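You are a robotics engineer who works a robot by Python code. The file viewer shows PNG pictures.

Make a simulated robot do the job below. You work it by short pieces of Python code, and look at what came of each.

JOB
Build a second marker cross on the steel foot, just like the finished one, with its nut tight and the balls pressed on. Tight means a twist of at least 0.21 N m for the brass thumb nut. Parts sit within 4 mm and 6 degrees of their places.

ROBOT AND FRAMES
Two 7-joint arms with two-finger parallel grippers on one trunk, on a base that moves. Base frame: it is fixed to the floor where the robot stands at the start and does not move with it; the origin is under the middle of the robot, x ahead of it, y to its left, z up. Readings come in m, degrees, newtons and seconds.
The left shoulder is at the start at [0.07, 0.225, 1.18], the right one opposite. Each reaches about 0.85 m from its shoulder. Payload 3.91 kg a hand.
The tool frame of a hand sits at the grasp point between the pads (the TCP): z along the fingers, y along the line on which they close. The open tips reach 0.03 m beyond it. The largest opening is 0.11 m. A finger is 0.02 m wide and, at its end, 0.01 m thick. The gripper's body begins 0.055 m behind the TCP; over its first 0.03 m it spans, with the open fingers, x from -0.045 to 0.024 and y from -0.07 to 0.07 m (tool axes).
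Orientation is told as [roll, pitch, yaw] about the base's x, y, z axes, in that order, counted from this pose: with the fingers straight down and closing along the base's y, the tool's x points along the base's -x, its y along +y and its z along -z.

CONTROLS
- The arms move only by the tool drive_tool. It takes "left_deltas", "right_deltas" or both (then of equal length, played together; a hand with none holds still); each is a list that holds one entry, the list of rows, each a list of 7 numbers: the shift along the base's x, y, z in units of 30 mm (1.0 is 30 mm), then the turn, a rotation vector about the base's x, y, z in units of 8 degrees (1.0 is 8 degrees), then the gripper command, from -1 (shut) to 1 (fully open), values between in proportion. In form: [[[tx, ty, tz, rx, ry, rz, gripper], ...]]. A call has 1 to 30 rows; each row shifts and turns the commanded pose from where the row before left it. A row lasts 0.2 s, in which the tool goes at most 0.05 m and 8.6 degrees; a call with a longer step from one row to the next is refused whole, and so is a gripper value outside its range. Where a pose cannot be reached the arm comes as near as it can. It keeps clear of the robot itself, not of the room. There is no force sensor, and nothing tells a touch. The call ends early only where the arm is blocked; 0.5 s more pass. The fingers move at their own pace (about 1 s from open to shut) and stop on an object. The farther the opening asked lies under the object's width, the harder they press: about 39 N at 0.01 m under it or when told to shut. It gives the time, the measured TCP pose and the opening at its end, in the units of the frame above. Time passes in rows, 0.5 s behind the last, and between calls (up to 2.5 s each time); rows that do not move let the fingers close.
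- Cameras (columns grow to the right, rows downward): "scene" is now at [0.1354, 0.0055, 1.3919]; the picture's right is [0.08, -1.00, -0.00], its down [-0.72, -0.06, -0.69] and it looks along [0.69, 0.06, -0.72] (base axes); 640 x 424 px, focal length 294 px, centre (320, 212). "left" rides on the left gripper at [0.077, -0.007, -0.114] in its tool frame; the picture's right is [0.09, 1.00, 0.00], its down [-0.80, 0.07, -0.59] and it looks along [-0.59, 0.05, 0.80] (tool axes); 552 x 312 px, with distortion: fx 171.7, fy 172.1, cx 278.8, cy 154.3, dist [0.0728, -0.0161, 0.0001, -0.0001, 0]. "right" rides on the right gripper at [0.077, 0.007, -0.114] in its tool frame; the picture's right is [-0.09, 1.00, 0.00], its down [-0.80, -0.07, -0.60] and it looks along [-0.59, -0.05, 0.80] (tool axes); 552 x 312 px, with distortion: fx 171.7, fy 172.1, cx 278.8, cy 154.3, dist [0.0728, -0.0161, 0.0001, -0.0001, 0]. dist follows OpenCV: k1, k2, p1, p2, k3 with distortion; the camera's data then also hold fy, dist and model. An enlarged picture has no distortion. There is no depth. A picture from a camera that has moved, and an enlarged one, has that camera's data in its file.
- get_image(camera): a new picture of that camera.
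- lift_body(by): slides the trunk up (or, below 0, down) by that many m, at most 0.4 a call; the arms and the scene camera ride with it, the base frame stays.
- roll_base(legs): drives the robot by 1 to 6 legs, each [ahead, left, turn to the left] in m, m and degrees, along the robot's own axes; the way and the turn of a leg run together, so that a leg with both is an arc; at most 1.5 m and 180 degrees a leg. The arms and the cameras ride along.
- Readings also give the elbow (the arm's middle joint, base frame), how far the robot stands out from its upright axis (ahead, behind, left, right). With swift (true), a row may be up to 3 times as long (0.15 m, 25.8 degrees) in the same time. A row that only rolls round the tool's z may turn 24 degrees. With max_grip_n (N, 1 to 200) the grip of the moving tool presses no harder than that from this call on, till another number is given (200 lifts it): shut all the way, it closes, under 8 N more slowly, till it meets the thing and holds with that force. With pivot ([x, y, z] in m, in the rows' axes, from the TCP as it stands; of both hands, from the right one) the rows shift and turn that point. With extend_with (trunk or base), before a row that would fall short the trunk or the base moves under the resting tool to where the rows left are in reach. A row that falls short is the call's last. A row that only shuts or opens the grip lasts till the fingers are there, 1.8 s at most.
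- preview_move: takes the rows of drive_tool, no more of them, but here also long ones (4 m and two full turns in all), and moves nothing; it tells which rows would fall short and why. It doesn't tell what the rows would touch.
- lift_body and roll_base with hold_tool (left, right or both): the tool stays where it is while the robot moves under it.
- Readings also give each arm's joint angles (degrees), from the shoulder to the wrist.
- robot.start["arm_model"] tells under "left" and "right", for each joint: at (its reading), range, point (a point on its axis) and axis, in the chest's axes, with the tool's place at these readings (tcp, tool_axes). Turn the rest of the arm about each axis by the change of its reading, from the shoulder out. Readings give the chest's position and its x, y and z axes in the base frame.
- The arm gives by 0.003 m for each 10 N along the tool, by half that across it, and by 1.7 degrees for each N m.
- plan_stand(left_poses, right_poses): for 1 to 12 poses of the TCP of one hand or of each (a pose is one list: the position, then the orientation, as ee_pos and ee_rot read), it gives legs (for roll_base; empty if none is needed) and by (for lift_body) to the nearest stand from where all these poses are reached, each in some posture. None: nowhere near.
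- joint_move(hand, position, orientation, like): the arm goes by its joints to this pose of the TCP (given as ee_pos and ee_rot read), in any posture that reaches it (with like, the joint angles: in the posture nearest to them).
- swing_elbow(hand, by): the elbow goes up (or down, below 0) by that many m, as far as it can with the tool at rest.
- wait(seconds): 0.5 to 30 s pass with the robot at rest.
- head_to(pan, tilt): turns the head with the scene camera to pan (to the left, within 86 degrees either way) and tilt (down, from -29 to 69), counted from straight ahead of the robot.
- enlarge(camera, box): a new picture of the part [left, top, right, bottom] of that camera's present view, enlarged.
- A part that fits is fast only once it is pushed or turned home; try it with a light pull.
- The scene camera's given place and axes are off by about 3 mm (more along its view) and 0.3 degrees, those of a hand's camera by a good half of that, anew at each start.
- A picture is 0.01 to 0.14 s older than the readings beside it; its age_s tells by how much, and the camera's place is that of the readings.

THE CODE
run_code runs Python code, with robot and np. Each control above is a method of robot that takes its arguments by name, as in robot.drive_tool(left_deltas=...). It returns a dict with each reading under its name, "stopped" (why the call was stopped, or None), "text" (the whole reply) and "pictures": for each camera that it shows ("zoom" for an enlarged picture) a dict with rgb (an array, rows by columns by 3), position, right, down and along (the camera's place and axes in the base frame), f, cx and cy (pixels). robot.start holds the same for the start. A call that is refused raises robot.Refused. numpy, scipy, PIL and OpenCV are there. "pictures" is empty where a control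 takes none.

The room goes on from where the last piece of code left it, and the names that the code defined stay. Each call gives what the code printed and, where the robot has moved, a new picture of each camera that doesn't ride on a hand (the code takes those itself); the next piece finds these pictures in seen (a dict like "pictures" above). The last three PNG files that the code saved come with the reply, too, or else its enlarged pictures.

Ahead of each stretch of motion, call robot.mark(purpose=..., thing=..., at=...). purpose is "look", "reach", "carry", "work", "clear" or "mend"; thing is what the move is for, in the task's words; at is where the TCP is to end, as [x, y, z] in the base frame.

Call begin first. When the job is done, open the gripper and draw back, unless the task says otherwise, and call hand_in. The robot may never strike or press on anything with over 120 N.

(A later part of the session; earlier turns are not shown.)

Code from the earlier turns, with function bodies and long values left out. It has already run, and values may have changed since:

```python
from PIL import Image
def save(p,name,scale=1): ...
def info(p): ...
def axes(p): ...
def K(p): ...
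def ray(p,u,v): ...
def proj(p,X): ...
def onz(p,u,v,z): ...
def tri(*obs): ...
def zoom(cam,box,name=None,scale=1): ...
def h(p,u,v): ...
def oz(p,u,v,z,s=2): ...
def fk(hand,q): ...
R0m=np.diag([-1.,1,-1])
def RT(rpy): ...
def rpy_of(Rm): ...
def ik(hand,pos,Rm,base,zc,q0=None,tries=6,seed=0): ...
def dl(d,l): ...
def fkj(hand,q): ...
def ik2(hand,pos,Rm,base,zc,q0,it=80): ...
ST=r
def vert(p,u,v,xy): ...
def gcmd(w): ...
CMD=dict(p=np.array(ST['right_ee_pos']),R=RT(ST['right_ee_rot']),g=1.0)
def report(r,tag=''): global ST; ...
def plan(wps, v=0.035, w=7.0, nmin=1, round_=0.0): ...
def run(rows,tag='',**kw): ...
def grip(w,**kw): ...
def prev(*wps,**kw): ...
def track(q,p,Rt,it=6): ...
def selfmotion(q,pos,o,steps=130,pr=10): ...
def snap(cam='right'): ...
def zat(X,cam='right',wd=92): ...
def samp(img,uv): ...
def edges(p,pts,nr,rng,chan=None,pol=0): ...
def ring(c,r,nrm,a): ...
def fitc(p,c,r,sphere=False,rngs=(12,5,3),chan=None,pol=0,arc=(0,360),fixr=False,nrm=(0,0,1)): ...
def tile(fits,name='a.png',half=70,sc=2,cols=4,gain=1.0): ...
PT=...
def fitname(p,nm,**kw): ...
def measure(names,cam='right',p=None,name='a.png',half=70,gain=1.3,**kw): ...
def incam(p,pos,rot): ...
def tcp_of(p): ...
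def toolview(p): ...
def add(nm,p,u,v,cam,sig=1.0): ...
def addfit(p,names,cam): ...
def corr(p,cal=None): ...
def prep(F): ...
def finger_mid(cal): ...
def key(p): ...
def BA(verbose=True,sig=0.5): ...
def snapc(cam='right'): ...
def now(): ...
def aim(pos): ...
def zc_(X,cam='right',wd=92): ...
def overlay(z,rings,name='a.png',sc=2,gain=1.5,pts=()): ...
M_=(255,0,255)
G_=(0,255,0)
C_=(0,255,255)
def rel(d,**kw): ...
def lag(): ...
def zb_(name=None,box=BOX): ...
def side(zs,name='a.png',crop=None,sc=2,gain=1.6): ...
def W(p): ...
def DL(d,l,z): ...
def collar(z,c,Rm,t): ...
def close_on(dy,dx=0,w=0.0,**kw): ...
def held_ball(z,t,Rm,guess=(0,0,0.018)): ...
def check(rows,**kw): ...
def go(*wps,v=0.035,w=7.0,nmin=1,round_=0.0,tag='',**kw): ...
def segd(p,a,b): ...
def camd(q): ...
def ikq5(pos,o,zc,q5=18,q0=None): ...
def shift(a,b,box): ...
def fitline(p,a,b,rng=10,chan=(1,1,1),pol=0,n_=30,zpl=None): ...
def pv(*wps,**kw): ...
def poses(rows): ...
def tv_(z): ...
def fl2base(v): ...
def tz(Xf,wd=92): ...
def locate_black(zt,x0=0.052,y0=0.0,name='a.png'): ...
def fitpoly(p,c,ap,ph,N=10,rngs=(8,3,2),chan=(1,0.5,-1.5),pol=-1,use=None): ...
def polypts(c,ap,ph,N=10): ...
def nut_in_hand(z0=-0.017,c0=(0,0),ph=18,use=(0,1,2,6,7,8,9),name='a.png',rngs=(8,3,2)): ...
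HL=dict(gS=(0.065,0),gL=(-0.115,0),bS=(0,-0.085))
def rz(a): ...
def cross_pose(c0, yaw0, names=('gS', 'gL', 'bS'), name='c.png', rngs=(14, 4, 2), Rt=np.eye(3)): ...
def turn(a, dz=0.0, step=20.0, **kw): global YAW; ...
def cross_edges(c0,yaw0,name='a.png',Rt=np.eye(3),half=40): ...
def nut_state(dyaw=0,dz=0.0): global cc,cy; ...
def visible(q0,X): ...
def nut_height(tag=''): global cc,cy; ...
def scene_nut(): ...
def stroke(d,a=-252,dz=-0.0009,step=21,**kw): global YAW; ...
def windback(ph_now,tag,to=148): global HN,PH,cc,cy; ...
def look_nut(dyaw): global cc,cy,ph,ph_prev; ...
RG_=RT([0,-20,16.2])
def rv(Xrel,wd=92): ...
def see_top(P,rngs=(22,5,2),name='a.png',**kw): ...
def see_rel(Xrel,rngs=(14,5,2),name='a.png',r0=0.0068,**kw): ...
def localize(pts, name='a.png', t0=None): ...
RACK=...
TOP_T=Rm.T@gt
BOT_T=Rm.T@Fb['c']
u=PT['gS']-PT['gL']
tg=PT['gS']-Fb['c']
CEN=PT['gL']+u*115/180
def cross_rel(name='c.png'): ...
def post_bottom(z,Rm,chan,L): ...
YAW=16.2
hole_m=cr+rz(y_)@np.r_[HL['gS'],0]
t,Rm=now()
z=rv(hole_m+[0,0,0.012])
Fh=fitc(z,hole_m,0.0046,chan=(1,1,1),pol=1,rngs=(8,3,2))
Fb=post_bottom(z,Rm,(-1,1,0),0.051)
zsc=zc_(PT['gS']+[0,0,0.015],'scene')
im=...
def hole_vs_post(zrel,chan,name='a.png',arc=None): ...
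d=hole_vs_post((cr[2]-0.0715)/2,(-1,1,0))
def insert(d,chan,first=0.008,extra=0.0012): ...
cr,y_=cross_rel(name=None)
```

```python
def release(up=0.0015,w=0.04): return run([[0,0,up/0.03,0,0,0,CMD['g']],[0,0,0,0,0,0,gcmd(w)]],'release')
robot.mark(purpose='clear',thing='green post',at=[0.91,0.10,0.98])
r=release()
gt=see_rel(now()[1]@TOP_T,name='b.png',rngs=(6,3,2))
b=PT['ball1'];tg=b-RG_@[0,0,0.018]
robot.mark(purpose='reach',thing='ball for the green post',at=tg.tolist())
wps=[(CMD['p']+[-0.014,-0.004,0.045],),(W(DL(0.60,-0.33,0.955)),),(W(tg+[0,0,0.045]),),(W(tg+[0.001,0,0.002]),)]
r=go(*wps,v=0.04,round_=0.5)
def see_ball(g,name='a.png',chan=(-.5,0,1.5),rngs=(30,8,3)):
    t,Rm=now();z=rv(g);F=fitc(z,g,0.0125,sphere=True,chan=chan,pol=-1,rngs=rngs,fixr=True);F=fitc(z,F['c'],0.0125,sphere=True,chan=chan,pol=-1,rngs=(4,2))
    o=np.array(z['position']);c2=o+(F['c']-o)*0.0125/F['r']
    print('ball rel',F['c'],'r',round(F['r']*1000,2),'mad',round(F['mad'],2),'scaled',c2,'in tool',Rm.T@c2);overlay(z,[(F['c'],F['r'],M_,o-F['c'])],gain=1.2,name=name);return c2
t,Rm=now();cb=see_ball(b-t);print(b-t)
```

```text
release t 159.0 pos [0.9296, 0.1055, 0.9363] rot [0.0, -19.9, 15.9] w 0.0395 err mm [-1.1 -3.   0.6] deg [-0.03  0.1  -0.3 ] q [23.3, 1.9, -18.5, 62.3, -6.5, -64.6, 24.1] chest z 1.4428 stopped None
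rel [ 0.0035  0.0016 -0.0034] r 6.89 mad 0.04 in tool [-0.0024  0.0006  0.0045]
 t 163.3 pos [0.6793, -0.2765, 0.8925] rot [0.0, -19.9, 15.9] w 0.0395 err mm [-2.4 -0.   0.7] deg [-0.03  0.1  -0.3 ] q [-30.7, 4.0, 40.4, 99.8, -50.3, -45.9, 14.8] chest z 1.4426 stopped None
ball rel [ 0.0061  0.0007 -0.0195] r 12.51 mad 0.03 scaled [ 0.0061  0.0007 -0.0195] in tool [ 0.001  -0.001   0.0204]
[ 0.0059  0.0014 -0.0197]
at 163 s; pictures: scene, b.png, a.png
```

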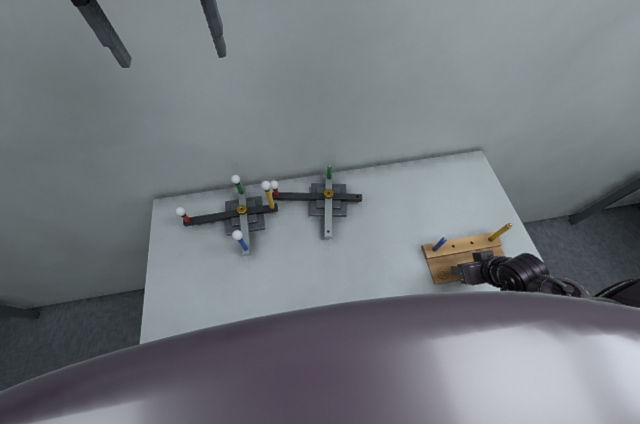

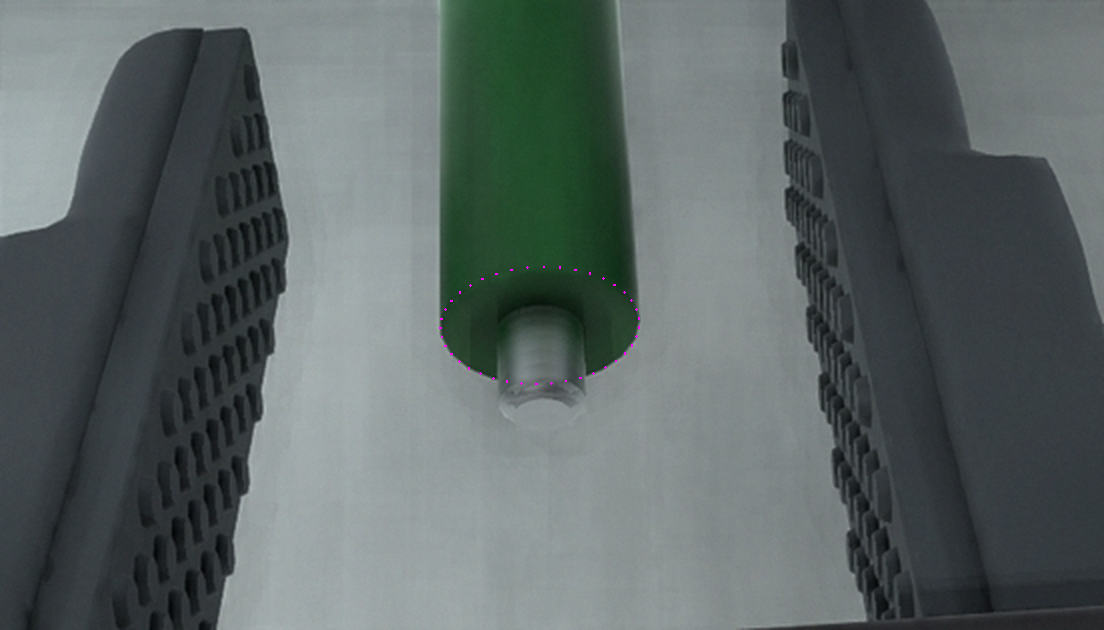

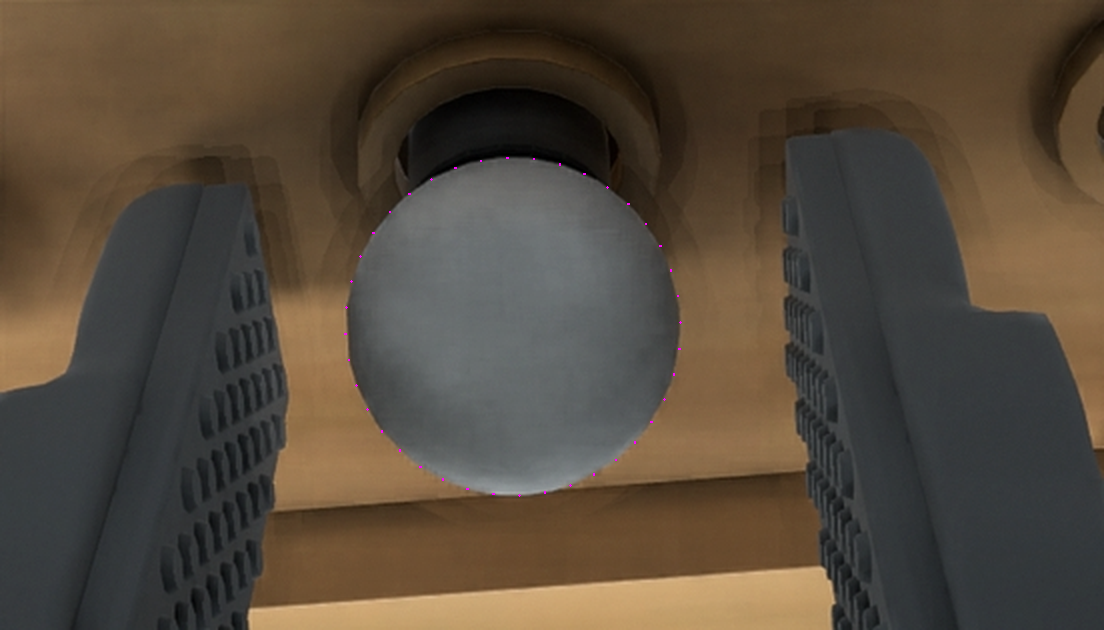

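```python
d=cb-Rm@[0,-0.0002,0.0185]
r=run([[*(d/0.03),0,0,0,CMD['g']],[0,0,0,0,0,0,-1]],'close')
t,Rm=now();cb=see_ball(Rm@[0,-0.0002,0.0185],chan=(1,1,1),rngs=(10,4,3))
tl=localize({k:RACK[k] for k in ('ball2','ball3','yellow','blue')},name='b.png',t0=b-cb);print('by map',b-tl,Rm.T@(b-tl))
```

```text
close t 164.4 pos [0.6799, -0.2766, 0.8902] rot [0.1, -19.8, 15.9] w 0.0229 err mm [-1.8  0.7  0.5] deg [ 0.04  0.22 -0.27] q [-30.5, 4.2, 40.4, 99.2, -50.1, -45.6, 14.5] chest z 1.4426 stopped None
ball rel [ 0.0062  0.0016 -0.0172] r 12.53 mad 0.03 scaled [ 0.0059  0.0015 -0.017 ] in tool [-0.     -0.0002  0.018 ]
yellow out of view
blue out of view
tcp [ 679.37 -275.54  890.87] [('ball2', np.float64(12.45), 0.03, 0.01), ('ball3', np.float64(12.46), 0.03, 0.01)]
by map [ 0.0062  0.0023 -0.0175] [-0.0003  0.0005  0.0187]
at 164 s; pictures: scene, a.png, b.png
```

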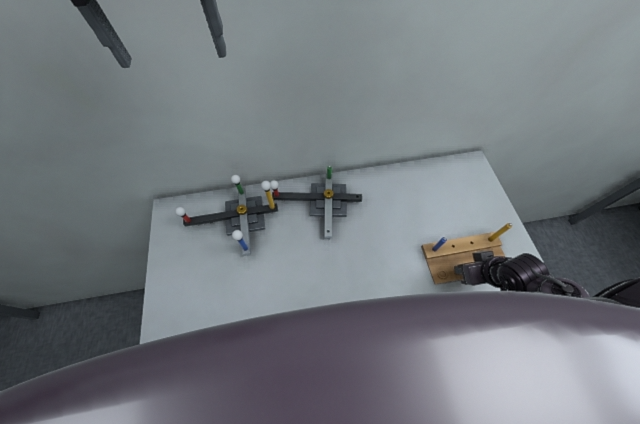

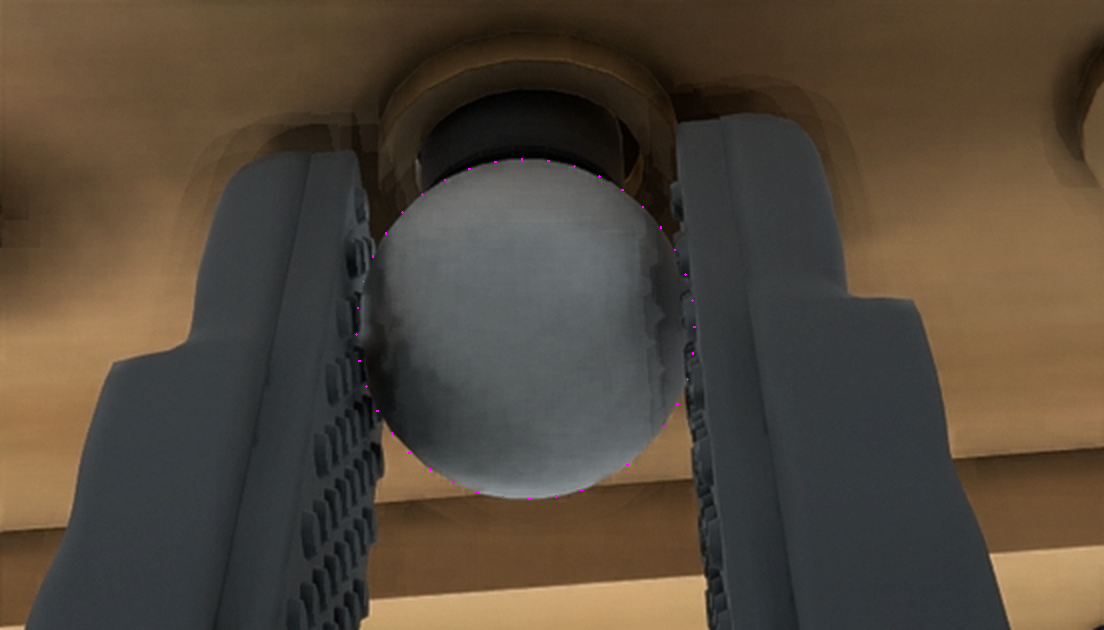

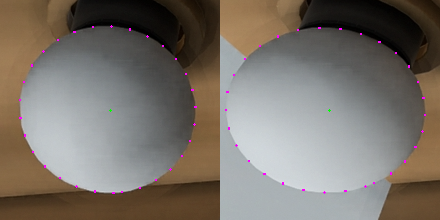

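```python
BALL_T=np.array([-0.0001,-0.0002,0.0183]);LEN=dict(green=0.051,yellow=0.0942,blue=0.0711)
topP=PT['gS']+[0,0,LEN['green']];tg=topP+[0,0,0.020]-Rm@BALL_T;print(tg)
robot.mark(purpose='carry',thing='ball for the green post',at=tg.tolist())
wps=[(CMD['p']+[0,0,0.04],),(W(DL(0.60,-0.33,0.96)),),(W(tg+[-0.02,-0.02,0.03]),),(W(tg+[0.001,0.001,0.022]),)]
r=go(*wps,v=0.04,round_=0.5)
def ball_vs_post(zrel=None,name='a.png',arc=None,rngs=(14,4,2),fixr=False):
    t,Rm=now();g=Rm@BALL_T;z=rv(g-[0,0,0.022]);o=np.array(z['position'])
    Fb=fitc(z,g,0.0125,sphere=True,chan=(1,1,1),rngs=(4,3,2))
    Fc=fitc(z,g-[0,0,0.019],0.008,rngs=(6,3,2),arc=(YAW+145,YAW+215),fixr=True)
    Fp=fitc(z,np.r_[g[:2],zrel],0.0069,rngs=rngs,arc=arc or (0,360),fixr=fixr)
    d=Fp['c']-g;print('ball moved',((Fb['c']-g)*1000).round(2),'collar',((Fc['c']-g)*1000).round(2),round(Fc['mad'],2),'post top minus ball',(d*1000).round(2),'r',round(Fp['r']*1000,2),round(Fp['mad'],2))
    overlay(z,[(Fb['c'],Fb['r'],M_,o-Fb['c']),(Fc['c'],0.008,G_),(Fp['c'],Fp['r'],C_)],gain=1.4,name=name);return d
cr,y_=cross_rel();print(cr, cr+rz(y_)@np.r_[HL['gS'],0]-now()[1]@BALL_T)
d=ball_vs_post(cr[2]+LEN['green'])
```

```text
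[0.9257 0.1085 0.9697]
 t 168.5 pos [0.9255, 0.108, 0.9904] rot [0.0, -19.8, 15.9] w 0.0229 err mm [-2.2  0.  -0.8] deg [-0.06  0.19 -0.3 ] q [22.0, 2.3, -16.9, 72.9, -10.1, -73.9, 26.5] chest z 1.4416 stopped None
cross [-90.84  10.99 -83.72] yaw 4.73 n 170 mad px 0.23
[-0.058  -0.0053 -0.1095] [ 0.0007 -0.0014 -0.0923]
ball moved [0.1  0.03 0.12] collar [  0.21   0.23 -19.  ] 0.0 post top minus ball [  1.45  -1.94 -41.3 ] r 6.87 0.03
at 169 s; pictures: scene, c.png, a.png
```

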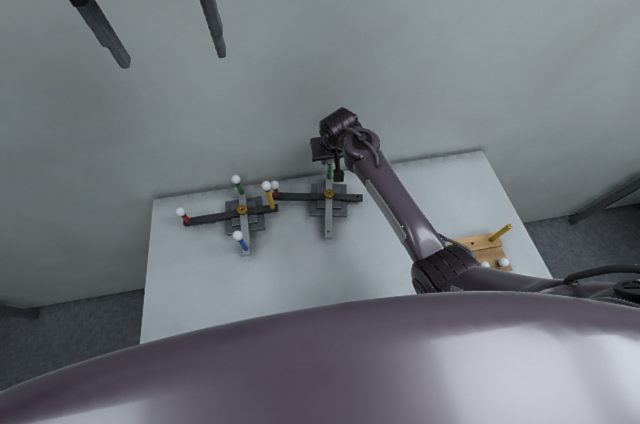

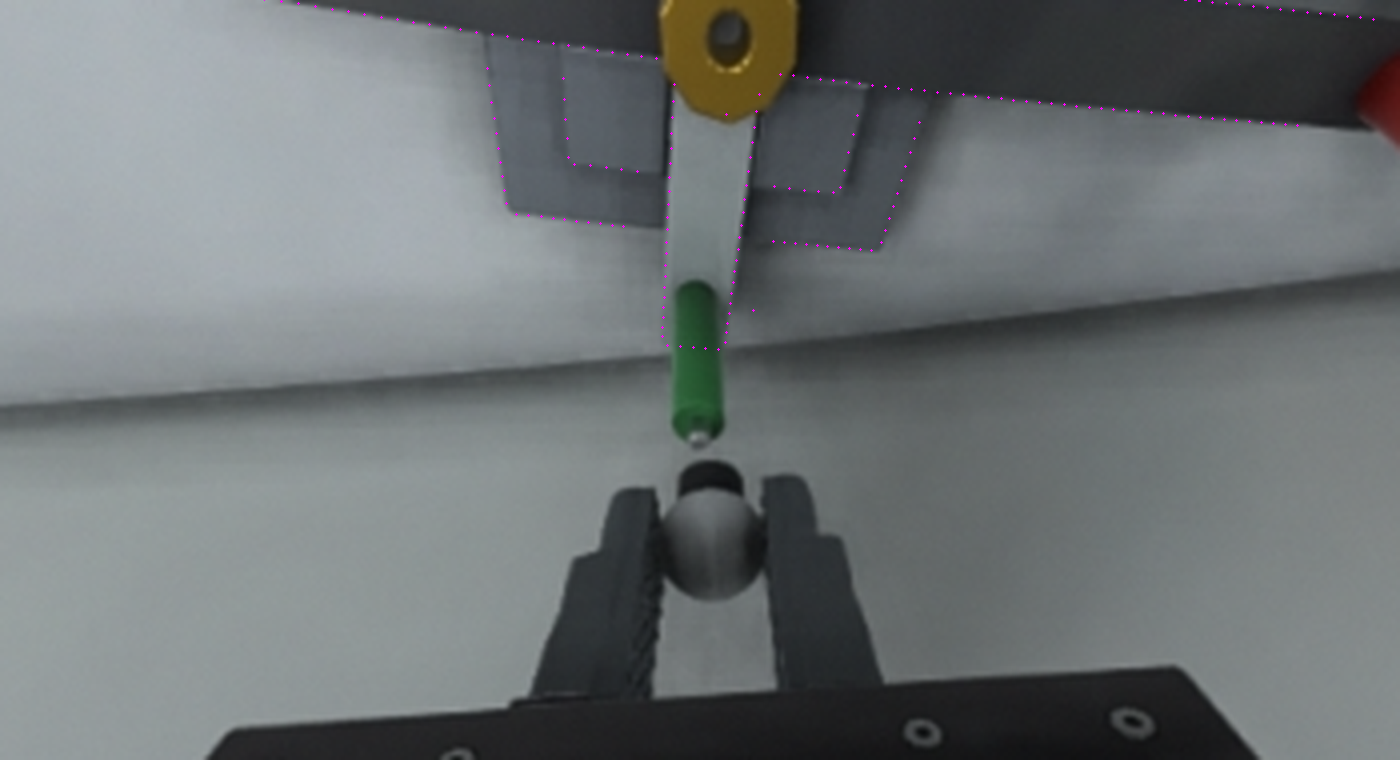

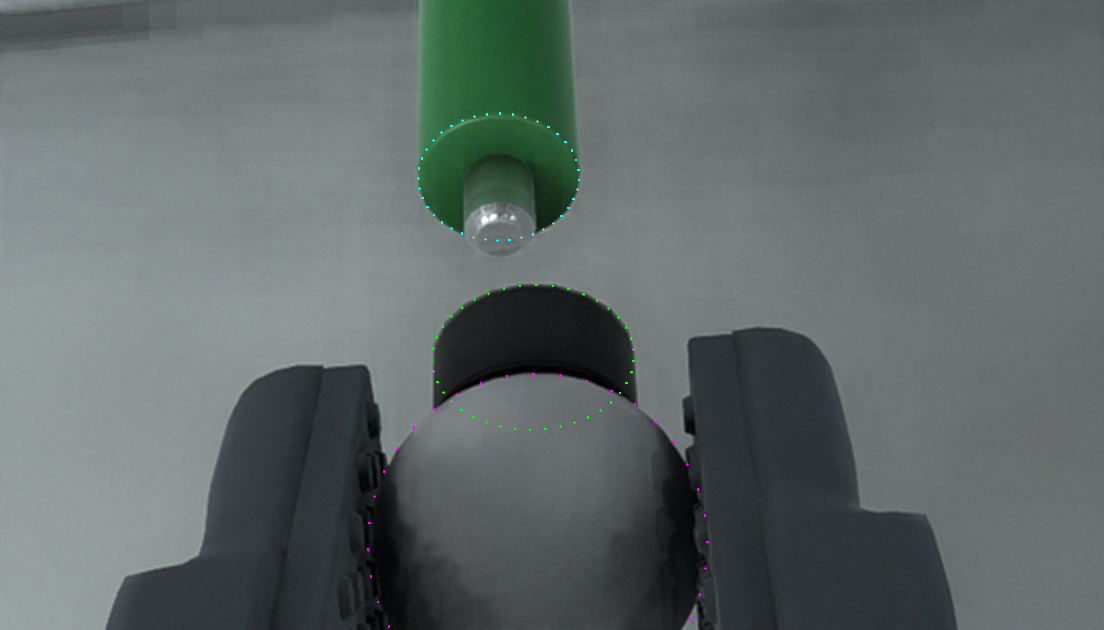

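```python
LEN['green']=0.0514
r=rel([0.0009,-0.0021,-0.011],v=0.006)
cr2,y_=cross_rel(name=None);print(cr2)
d=ball_vs_post((cr[2]+0.011+cr2[2])/2+LEN['green'],arc=(YAW+75,YAW+285),fixr=True,rngs=(8,3,2))
```

```text
t 169.8 pos [0.9273, 0.1054, 0.98] rot [0.0, -19.9, 15.9] w 0.0229 err mm [-1.3 -0.5 -0.2] deg [-0.03  0.1  -0.3 ] q [22.1, 2.5, -16.9, 71.3, -10.0, -72.2, 26.3] chest z 1.4416 stopped None
cross [-88.04  14.19 -73.81] yaw 4.72 n 166 mad px 0.25
[-0.0594 -0.0023 -0.0993]
ball moved [0.1  0.04 0.12] collar [  0.43   0.04 -19.  ] 0.07 post top minus ball [ -0.06   1.06 -30.34] r 6.9 0.05
at 170 s; pictures: scene, a.png
```

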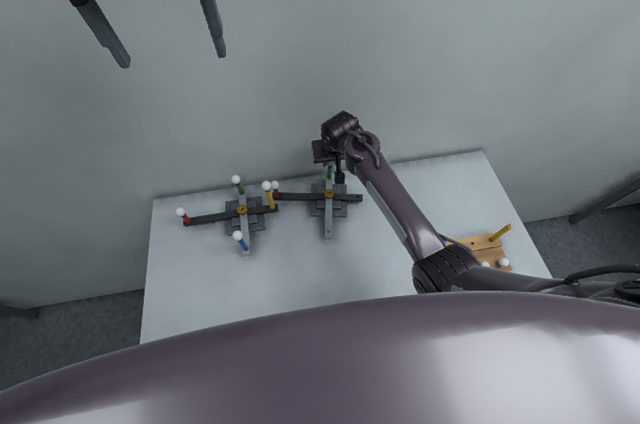

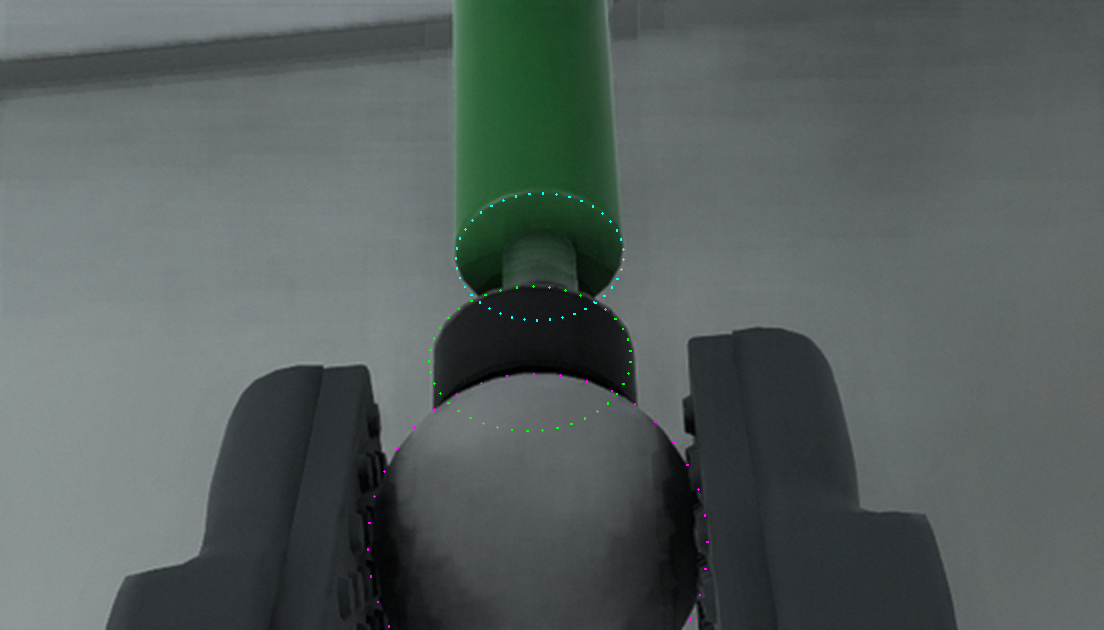

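```python
robot.mark(purpose='work',thing='ball on the green post',at=tg.tolist())
def mlag(): return round((lag()[2]+(ST['right_ee_pos'][2]-CMD['p'][2])*1000)/2,2)
CH_=dict(green=(-1,1,0),yellow=(1,1,-2),blue=(-1,0,1))
def ball_state(col,name='a.png'):
    # post foot against the ball: length from the ball's centre to the post's shoulder, if the post is upright under it
    t,Rm=now();g=Rm@BALL_T;L=LEN[col]+0.0195;z=rv(g-[0,0,L]);o=np.array(z['position'])
    F=fitc(z,g-[0,0,L],0.007,chan=CH_[col],pol=-1,rngs=(16,4,2),arc=(YAW+115,YAW+245),fixr=True)
    z2=rv(g-[0,0,0.016]);Fb=fitc(z2,g,0.0125,sphere=True,chan=(1,1,1),rngs=(4,3,2));Fc=fitc(z2,g-[0,0,0.019],0.008,rngs=(6,3,2),arc=(YAW+145,YAW+215),fixr=True)
    foot=vert(z,*F['uv'],g[:2])
    print('lag',mlag(),'ball moved',((Fb['c']-g)*1000).round(2),'collar',((Fc['c']-g)*1000).round(2)[:2],'post foot',((F['c']-g)*1000).round(2),'length if upright',round((g[2]-foot[2])*1000,2))
    return z,z2
dd=np.array([-0.00025,0.0007,0]);print(mlag())
r=go((CMD['p']+dd+[0,0,-0.0015],),(CMD['p']+dd+[0,0,-0.0095],),v=0.004)
s0=ball_state('green');side(s0,crop=(130,0,420,315))
```

```text
-0.01
 t 170.8 pos [0.9264, 0.1068, 0.971] rot [0.0, -19.8, 15.9] w 0.0229 err mm [-2.   0.2  0.3] deg [-0.06  0.19 -0.3 ] q [22.3, 2.6, -17.6, 69.5, -9.5, -70.6, 26.3] chest z 1.4416 stopped None
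lag 0.67 ball moved [0.03 0.02 0.04] collar [0.13 0.64] post foot [ -0.69   0.07 -70.9 ] length if upright 71.85
at 171 s; pictures: scene, a.png
```

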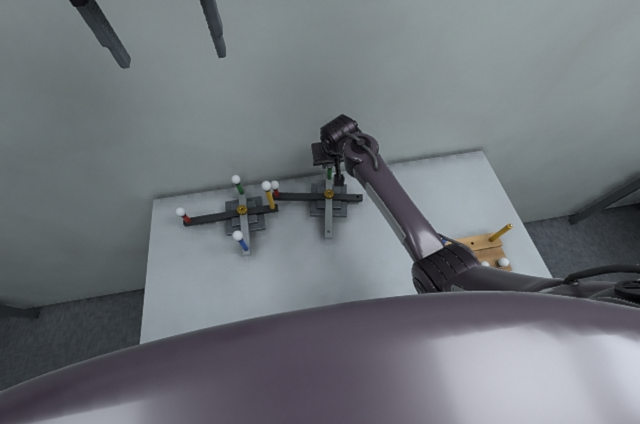

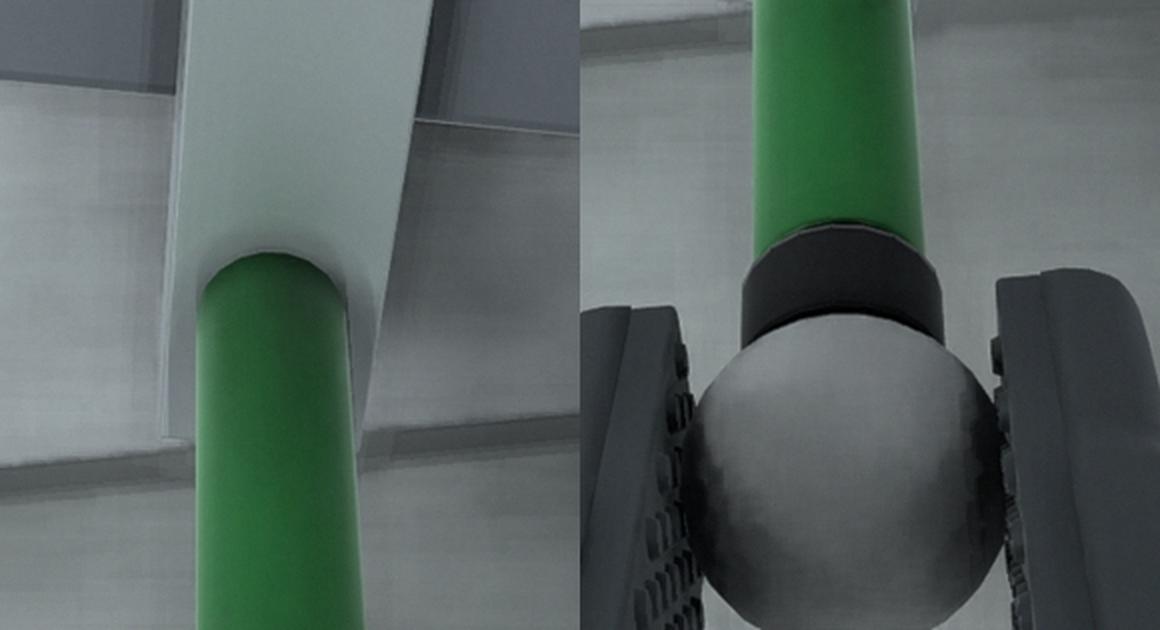

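```python
r=rel([0,0,-0.0065],v=0.0035);s1=ball_state('green');c1,_=cross_rel(name=None)
r=rel([0,0,0.0085],v=0.004);s2=ball_state('green');c2_,_=cross_rel(name=None);print('hand rose by',(c1[2]-c2_[2])*1000)
side([s1[0],s2[0],s1[1],s2[1]],crop=(170,0,380,315))
```

```text
t 171.9 pos [0.9259, 0.1063, 0.9698] rot [0.0, -20.0, 16.0] w 0.0229 err mm [-2.5 -0.3  5.6] deg [ 0.   0.  -0.2] q [22.5, 2.5, -17.7, 68.9, -9.4, -70.0, 26.3] chest z 1.4429 stopped None
lag 6.14 ball moved [0.02 0.04 0.04] collar [0.46 0.29] post foot [  0.18   0.73 -70.9 ] length if upright 70.42
cross [-84.2   13.11 -62.88] yaw 4.71 n 175 mad px 0.26
 t 173.1 pos [0.9259, 0.1064, 0.9716] rot [-0.1, -19.8, 16.0] w 0.0229 err mm [-2.5 -0.2 -1.1] deg [-0.15  0.17 -0.23] q [22.2, 2.5, -17.4, 70.0, -9.5, -70.9, 26.3] chest z 1.4427 stopped None
lag -0.39 ball moved [0.03 0.03 0.04] collar [0.43 0.26] post foot [  0.     0.67 -70.9 ] length if upright 70.69
cross [-85.04  13.18 -66.03] yaw 4.73 n 179 mad px 0.41
hand rose by 3.1351145713282986
at 173 s; pictures: scene, a.png
```

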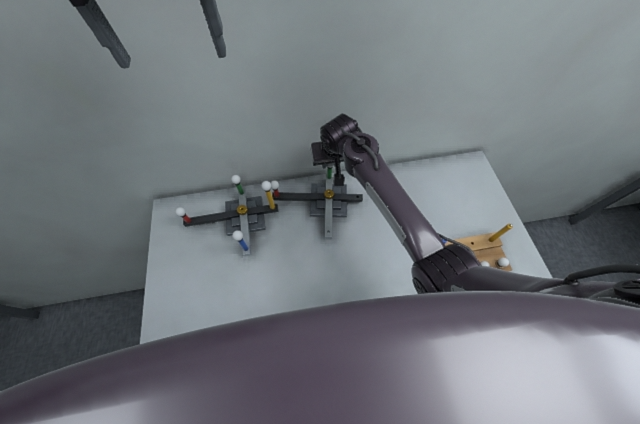

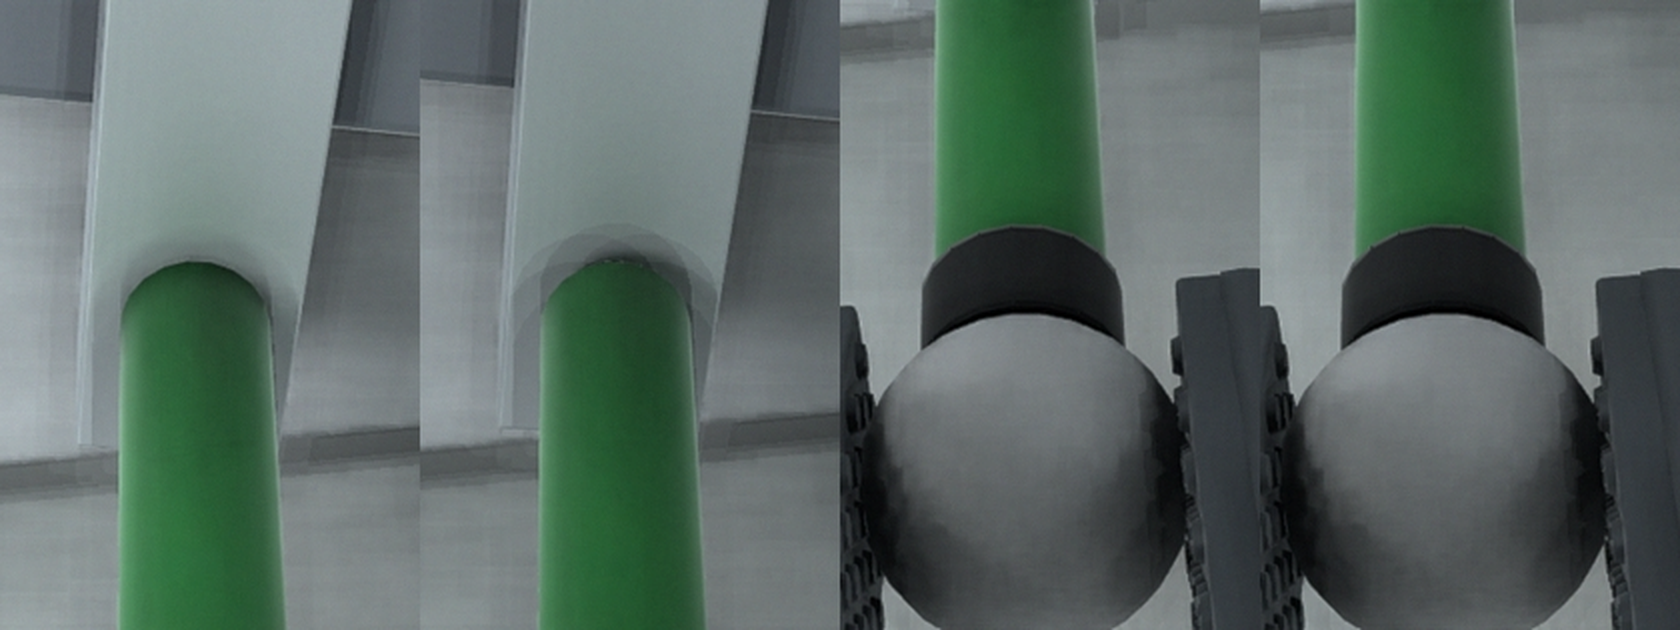

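```python
r=rel([0,0,-0.0036],v=0.005)
robot.mark(purpose='clear',thing='ball on the green post',at=[0.91,0.10,1.02])
r=grip(0.042)
want=RG_@[0,0,0.015]+[0,0,0.017]
tg=PT['yellow']-want;print(tg)
robot.mark(purpose='reach',thing='yellow post',at=tg.tolist())
OFF=np.array([-0.002,0.0005,0.0005])
wps=[(CMD['p']+[-0.016,-0.005,0.048],),(W(tg+[0.005,0.04,0.052]),None,0.034),(W(tg+[0,0,0.04]),),(W(tg+[0,0,0.004]),)]
r=go(*wps,v=0.042,round_=0.4)
t,Rm=now()
RACK['greenhole']=(np.r_[PT['green'][:2],0.866],'hole')
tl=localize({k:RACK[k] for k in ('blue','redhole','greenhole','ball2','ball3')},name='b.png');print(PT['yellow']-tl,want)
gt=see_rel(PT['yellow']-tl)
```

```text
t 173.5 pos [0.9269, 0.1077, 0.9684] rot [-0.1, -19.8, 16.0] w 0.0229 err mm [-1.5  1.1 -0.7] deg [-0.15  0.17 -0.23] q [22.3, 2.5, -17.7, 69.3, -9.3, -70.4, 26.3] chest z 1.4428 stopped None
grip t 174.4 pos [0.9277, 0.1066, 0.9693] rot [-0.1, -19.8, 16.0] w 0.0419 err mm [-0.7  0.   0.2] deg [-0.15  0.17 -0.23] q [22.4, 2.5, -17.6, 69.1, -9.4, -70.3, 26.2] chest z 1.4427 stopped None
[ 0.7766 -0.3614  0.9572]
 t 180.3 pos [0.7771, -0.363, 0.9616] rot [0.2, -19.8, 15.8] w 0.0341 err mm [-1.5 -1.1  0.9] deg [ 0.13  0.24 -0.33] q [-32.7, 47.2, 28.0, 89.1, -57.0, -23.7, 52.7] chest z 1.4418 stopped None
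ball2 out of view
ball3 out of view
tcp [ 777.71 -360.43  961.33] [('blue', np.float64(6.81), 0.05, 0.29), ('redhole', np.float64(4.58), 0.0, 0.22), ('greenhole', np.float64(4.58), 0.01, 0.18)]
[ 0.0038  0.0005 -0.0013] [0.0049 0.0014 0.0029]
rel [ 0.0043  0.0009 -0.0013] r 6.84 mad 0.04 in tool [-0.0037 -0.0003  0.0027]
at 180 s; pictures: scene, b.png, a.png
```

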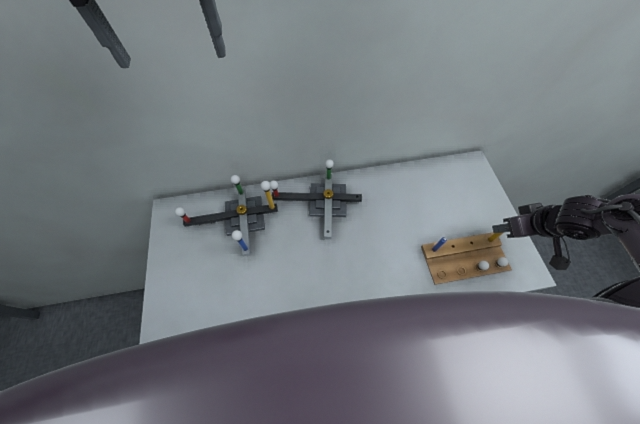

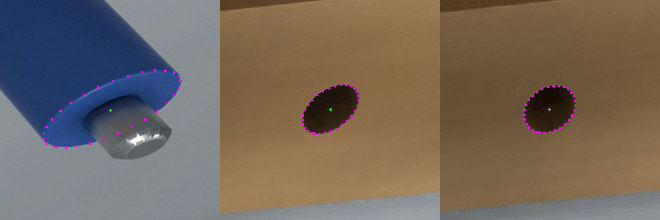

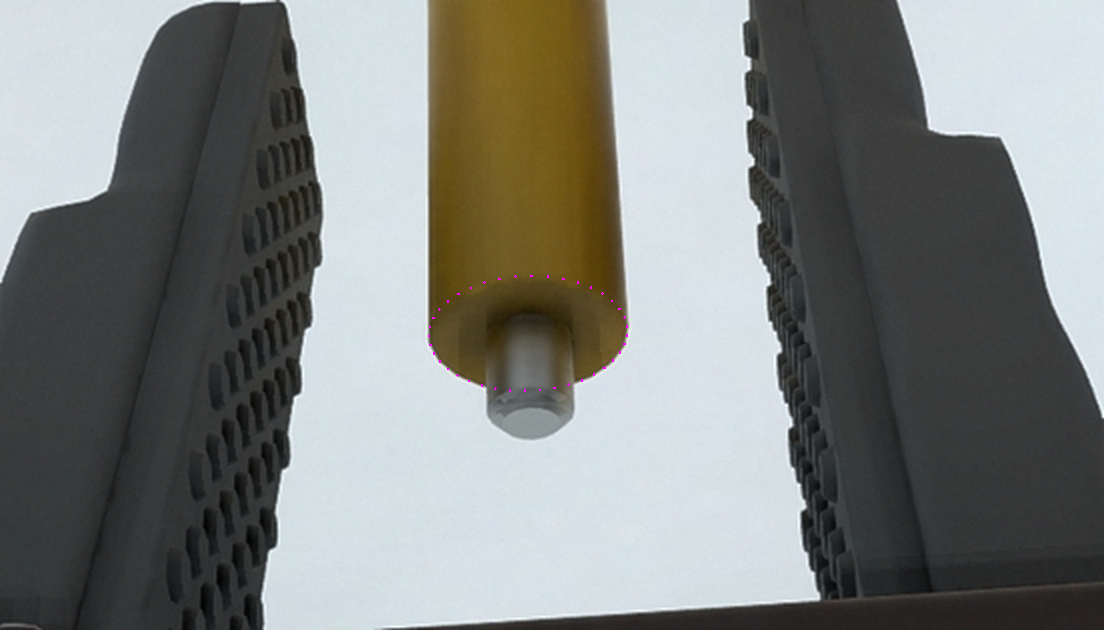

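```python
r=grip(0.0)
t,Rm=now()
tl=localize({k:RACK[k] for k in ('blue','redhole','greenhole')},name='b.png',t0=tl)
gt=see_rel(np.r_[gt[:2],(PT['yellow']-tl)[2]],rngs=(6,3,2))
z=rv(gt-[0,0,0.088]);Fb=fitc(z,gt-[0,0,LEN['yellow']],0.007,chan=(1,1,-2),pol=0,rngs=(10,3,2),arc=(125,265),fixr=True);print('bottom',Fb['c'],Fb['mad'],'map',PT['yellow']-tl)
overlay(z,[(Fb['c'],0.007,M_)],gain=1.3,name='c.png')
TOP_T=Rm.T@gt;BOT_T=Rm.T@Fb['c']
```

```text
grip t 181.3 pos [0.7772, -0.3628, 0.9613] rot [0.2, -19.8, 15.8] w 0.0126 err mm [-1.4 -0.9  0.6] deg [ 0.13  0.24 -0.33] q [-32.6, 47.3, 27.9, 89.0, -57.0, -23.7, 52.8] chest z 1.4418 stopped None
tcp [ 777.79 -360.2   961.1 ] [('blue', np.float64(6.88), 0.05, 0.29), ('redhole', np.float64(4.61), 0.0, 0.21), ('greenhole', np.float64(4.59), 0.0, 0.18)]
rel [ 0.0044  0.001  -0.001 ] r 6.72 mad 0.06 in tool [-0.0039 -0.0002  0.0025]
bottom [ 0.0043  0.0013 -0.0952] 0.04549482812965788 map [ 0.0037  0.0003 -0.001 ]
at 181 s; pictures: scene, b.png, a.png, c.png
```

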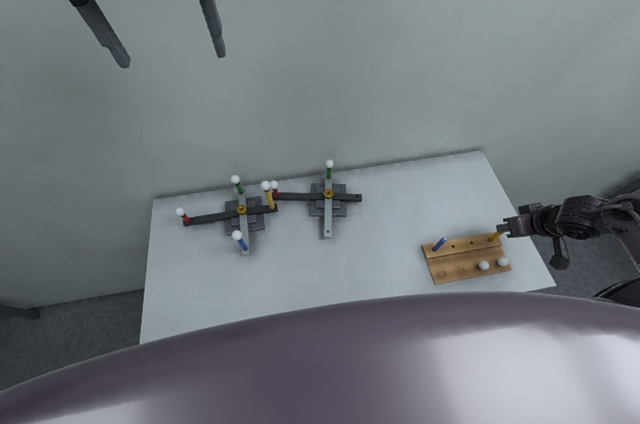

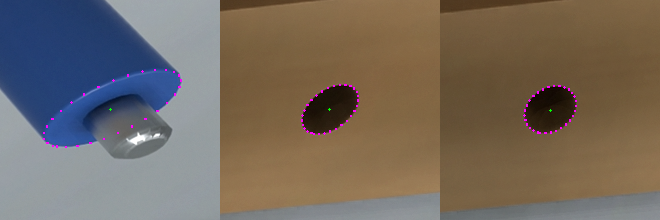

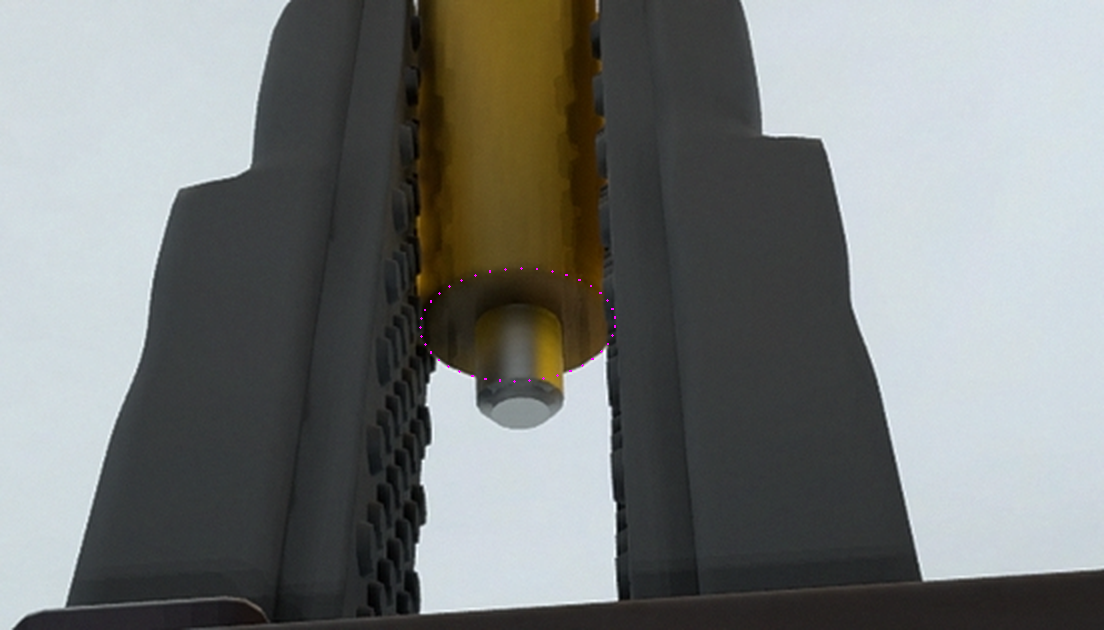

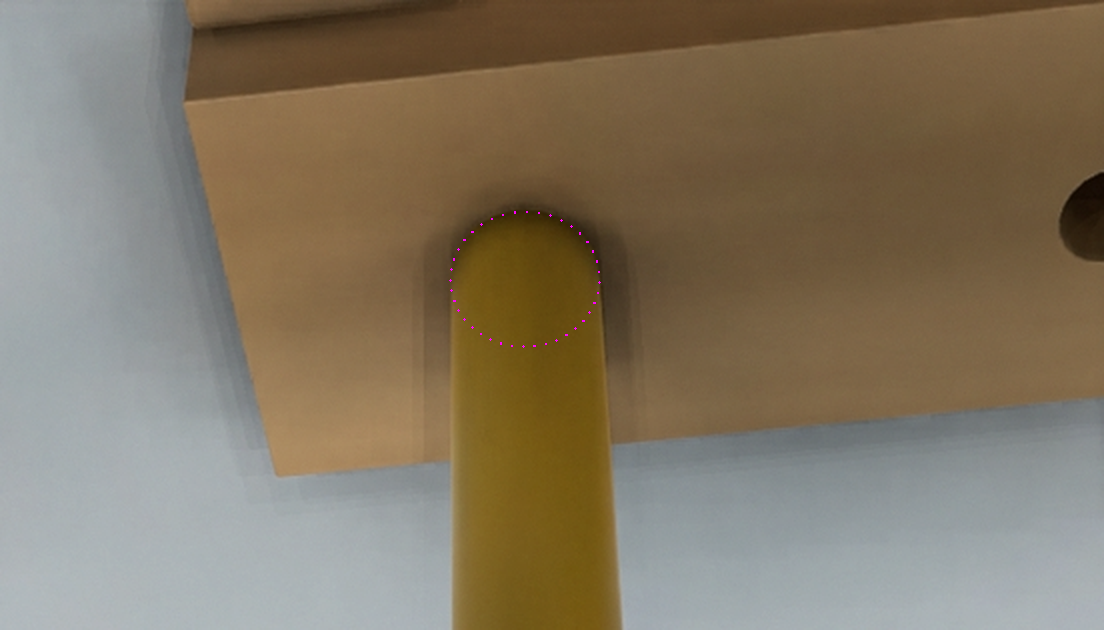

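```python
s=snap('scene');Image.fromarray(s['rgb']).resize((1280,848),Image.LANCZOS).save('a.png')
r=snap('right');Image.fromarray(r['rgb']).resize((1104,624),Image.LANCZOS).save('b.png')
```

```text
at 181 s; pictures: a.png, b.png
```

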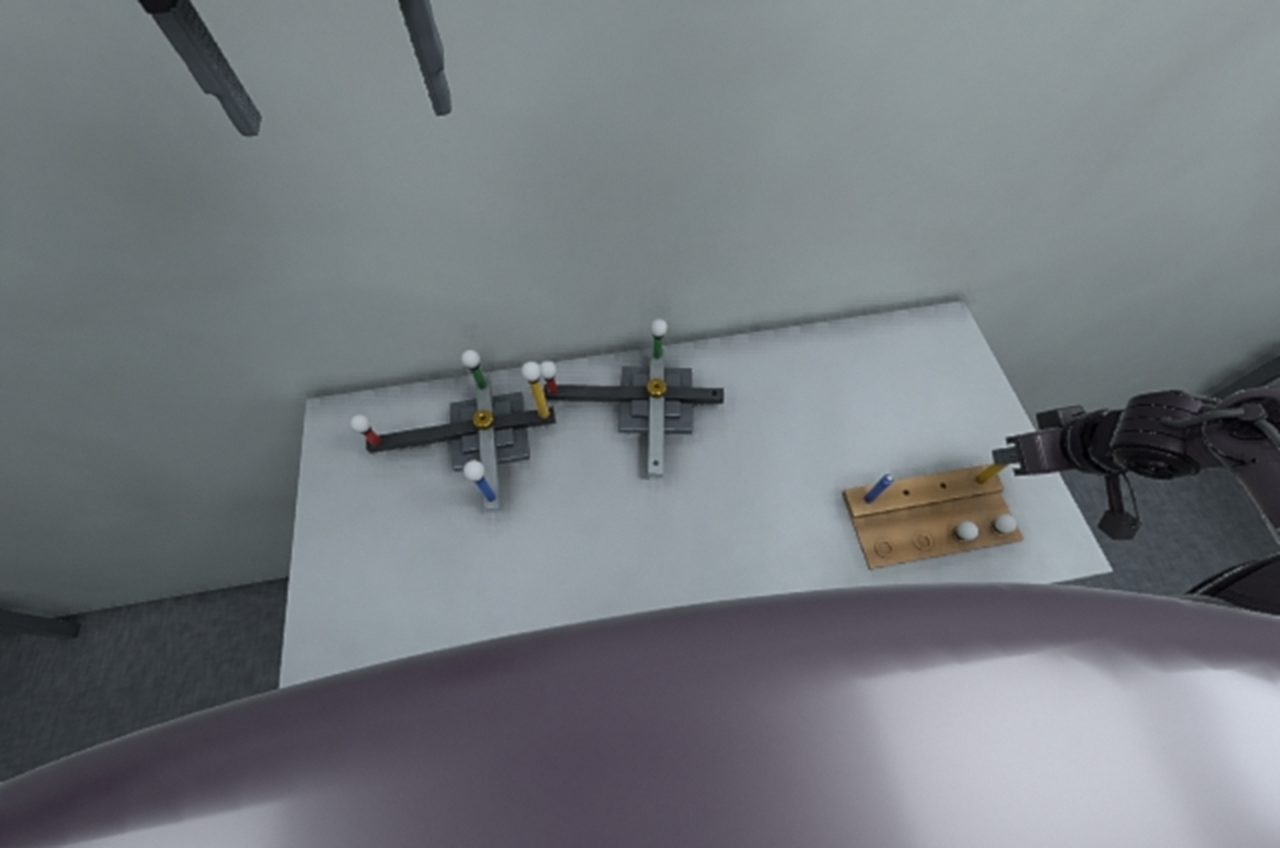

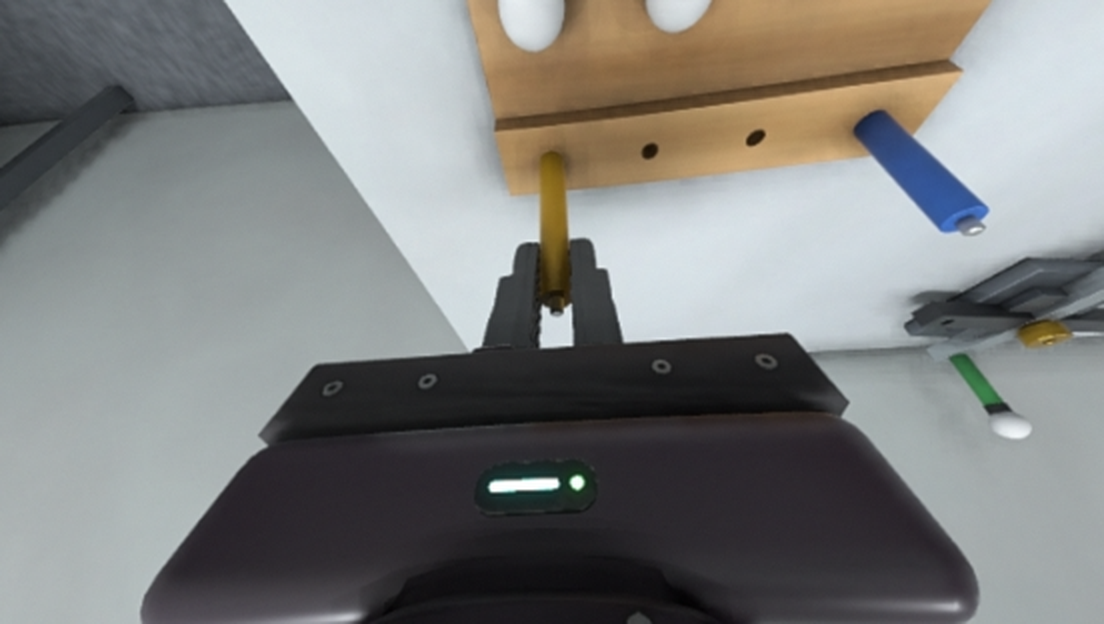

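```python
t,Rm=now()
tg=PT['bS']-Rm@BOT_T;print(tg)
robot.mark(purpose='carry',thing='yellow post',at=[float(x) for x in tg])
p0=CMD['p'].copy()
go((p0+[0,0,0.008],),(p0+[0,0,0.045],),(W(tg+[0,0,0.030]),),(W(tg+[0,0,0.027]),),v=0.032,round_=0.012)
cr,y=cross_rel();print(cr,y)
hole=cr+rz(y)@np.r_[HL['bS'],0];print('hole rel',hole,'post bottom rel',now()[1]@BOT_T)
d=hole_vs_post(cr[2],CH_['yellow'])
```

```text
[0.8697 0.0186 0.9767]
 t 185.1 pos [0.8702, 0.0197, 1.0032] rot [0.0, -20.1, 16.0] w 0.0126 err mm [-1.5  1.6 -0. ] deg [ 0.03 -0.1  -0.2 ] q [18.4, 24.2, -20.1, 89.0, -63.2, -65.2, 83.4] chest z 1.4405 stopped None
cross [ -23.45   81.02 -120.4 ] yaw 4.8 n 265 mad px 0.29
[-0.0038  0.0833 -0.1211] 4.800074536833402
hole rel [ 0.0033 -0.0014 -0.1211] post bottom rel [ 0.005   0.0014 -0.0952]
hole minus post mm [ -0.12  -1.19 -25.87] 0.14 0.05 post moved [-0.18  0.16  0.  ]
at 185 s; pictures: scene, c.png, a.png
```

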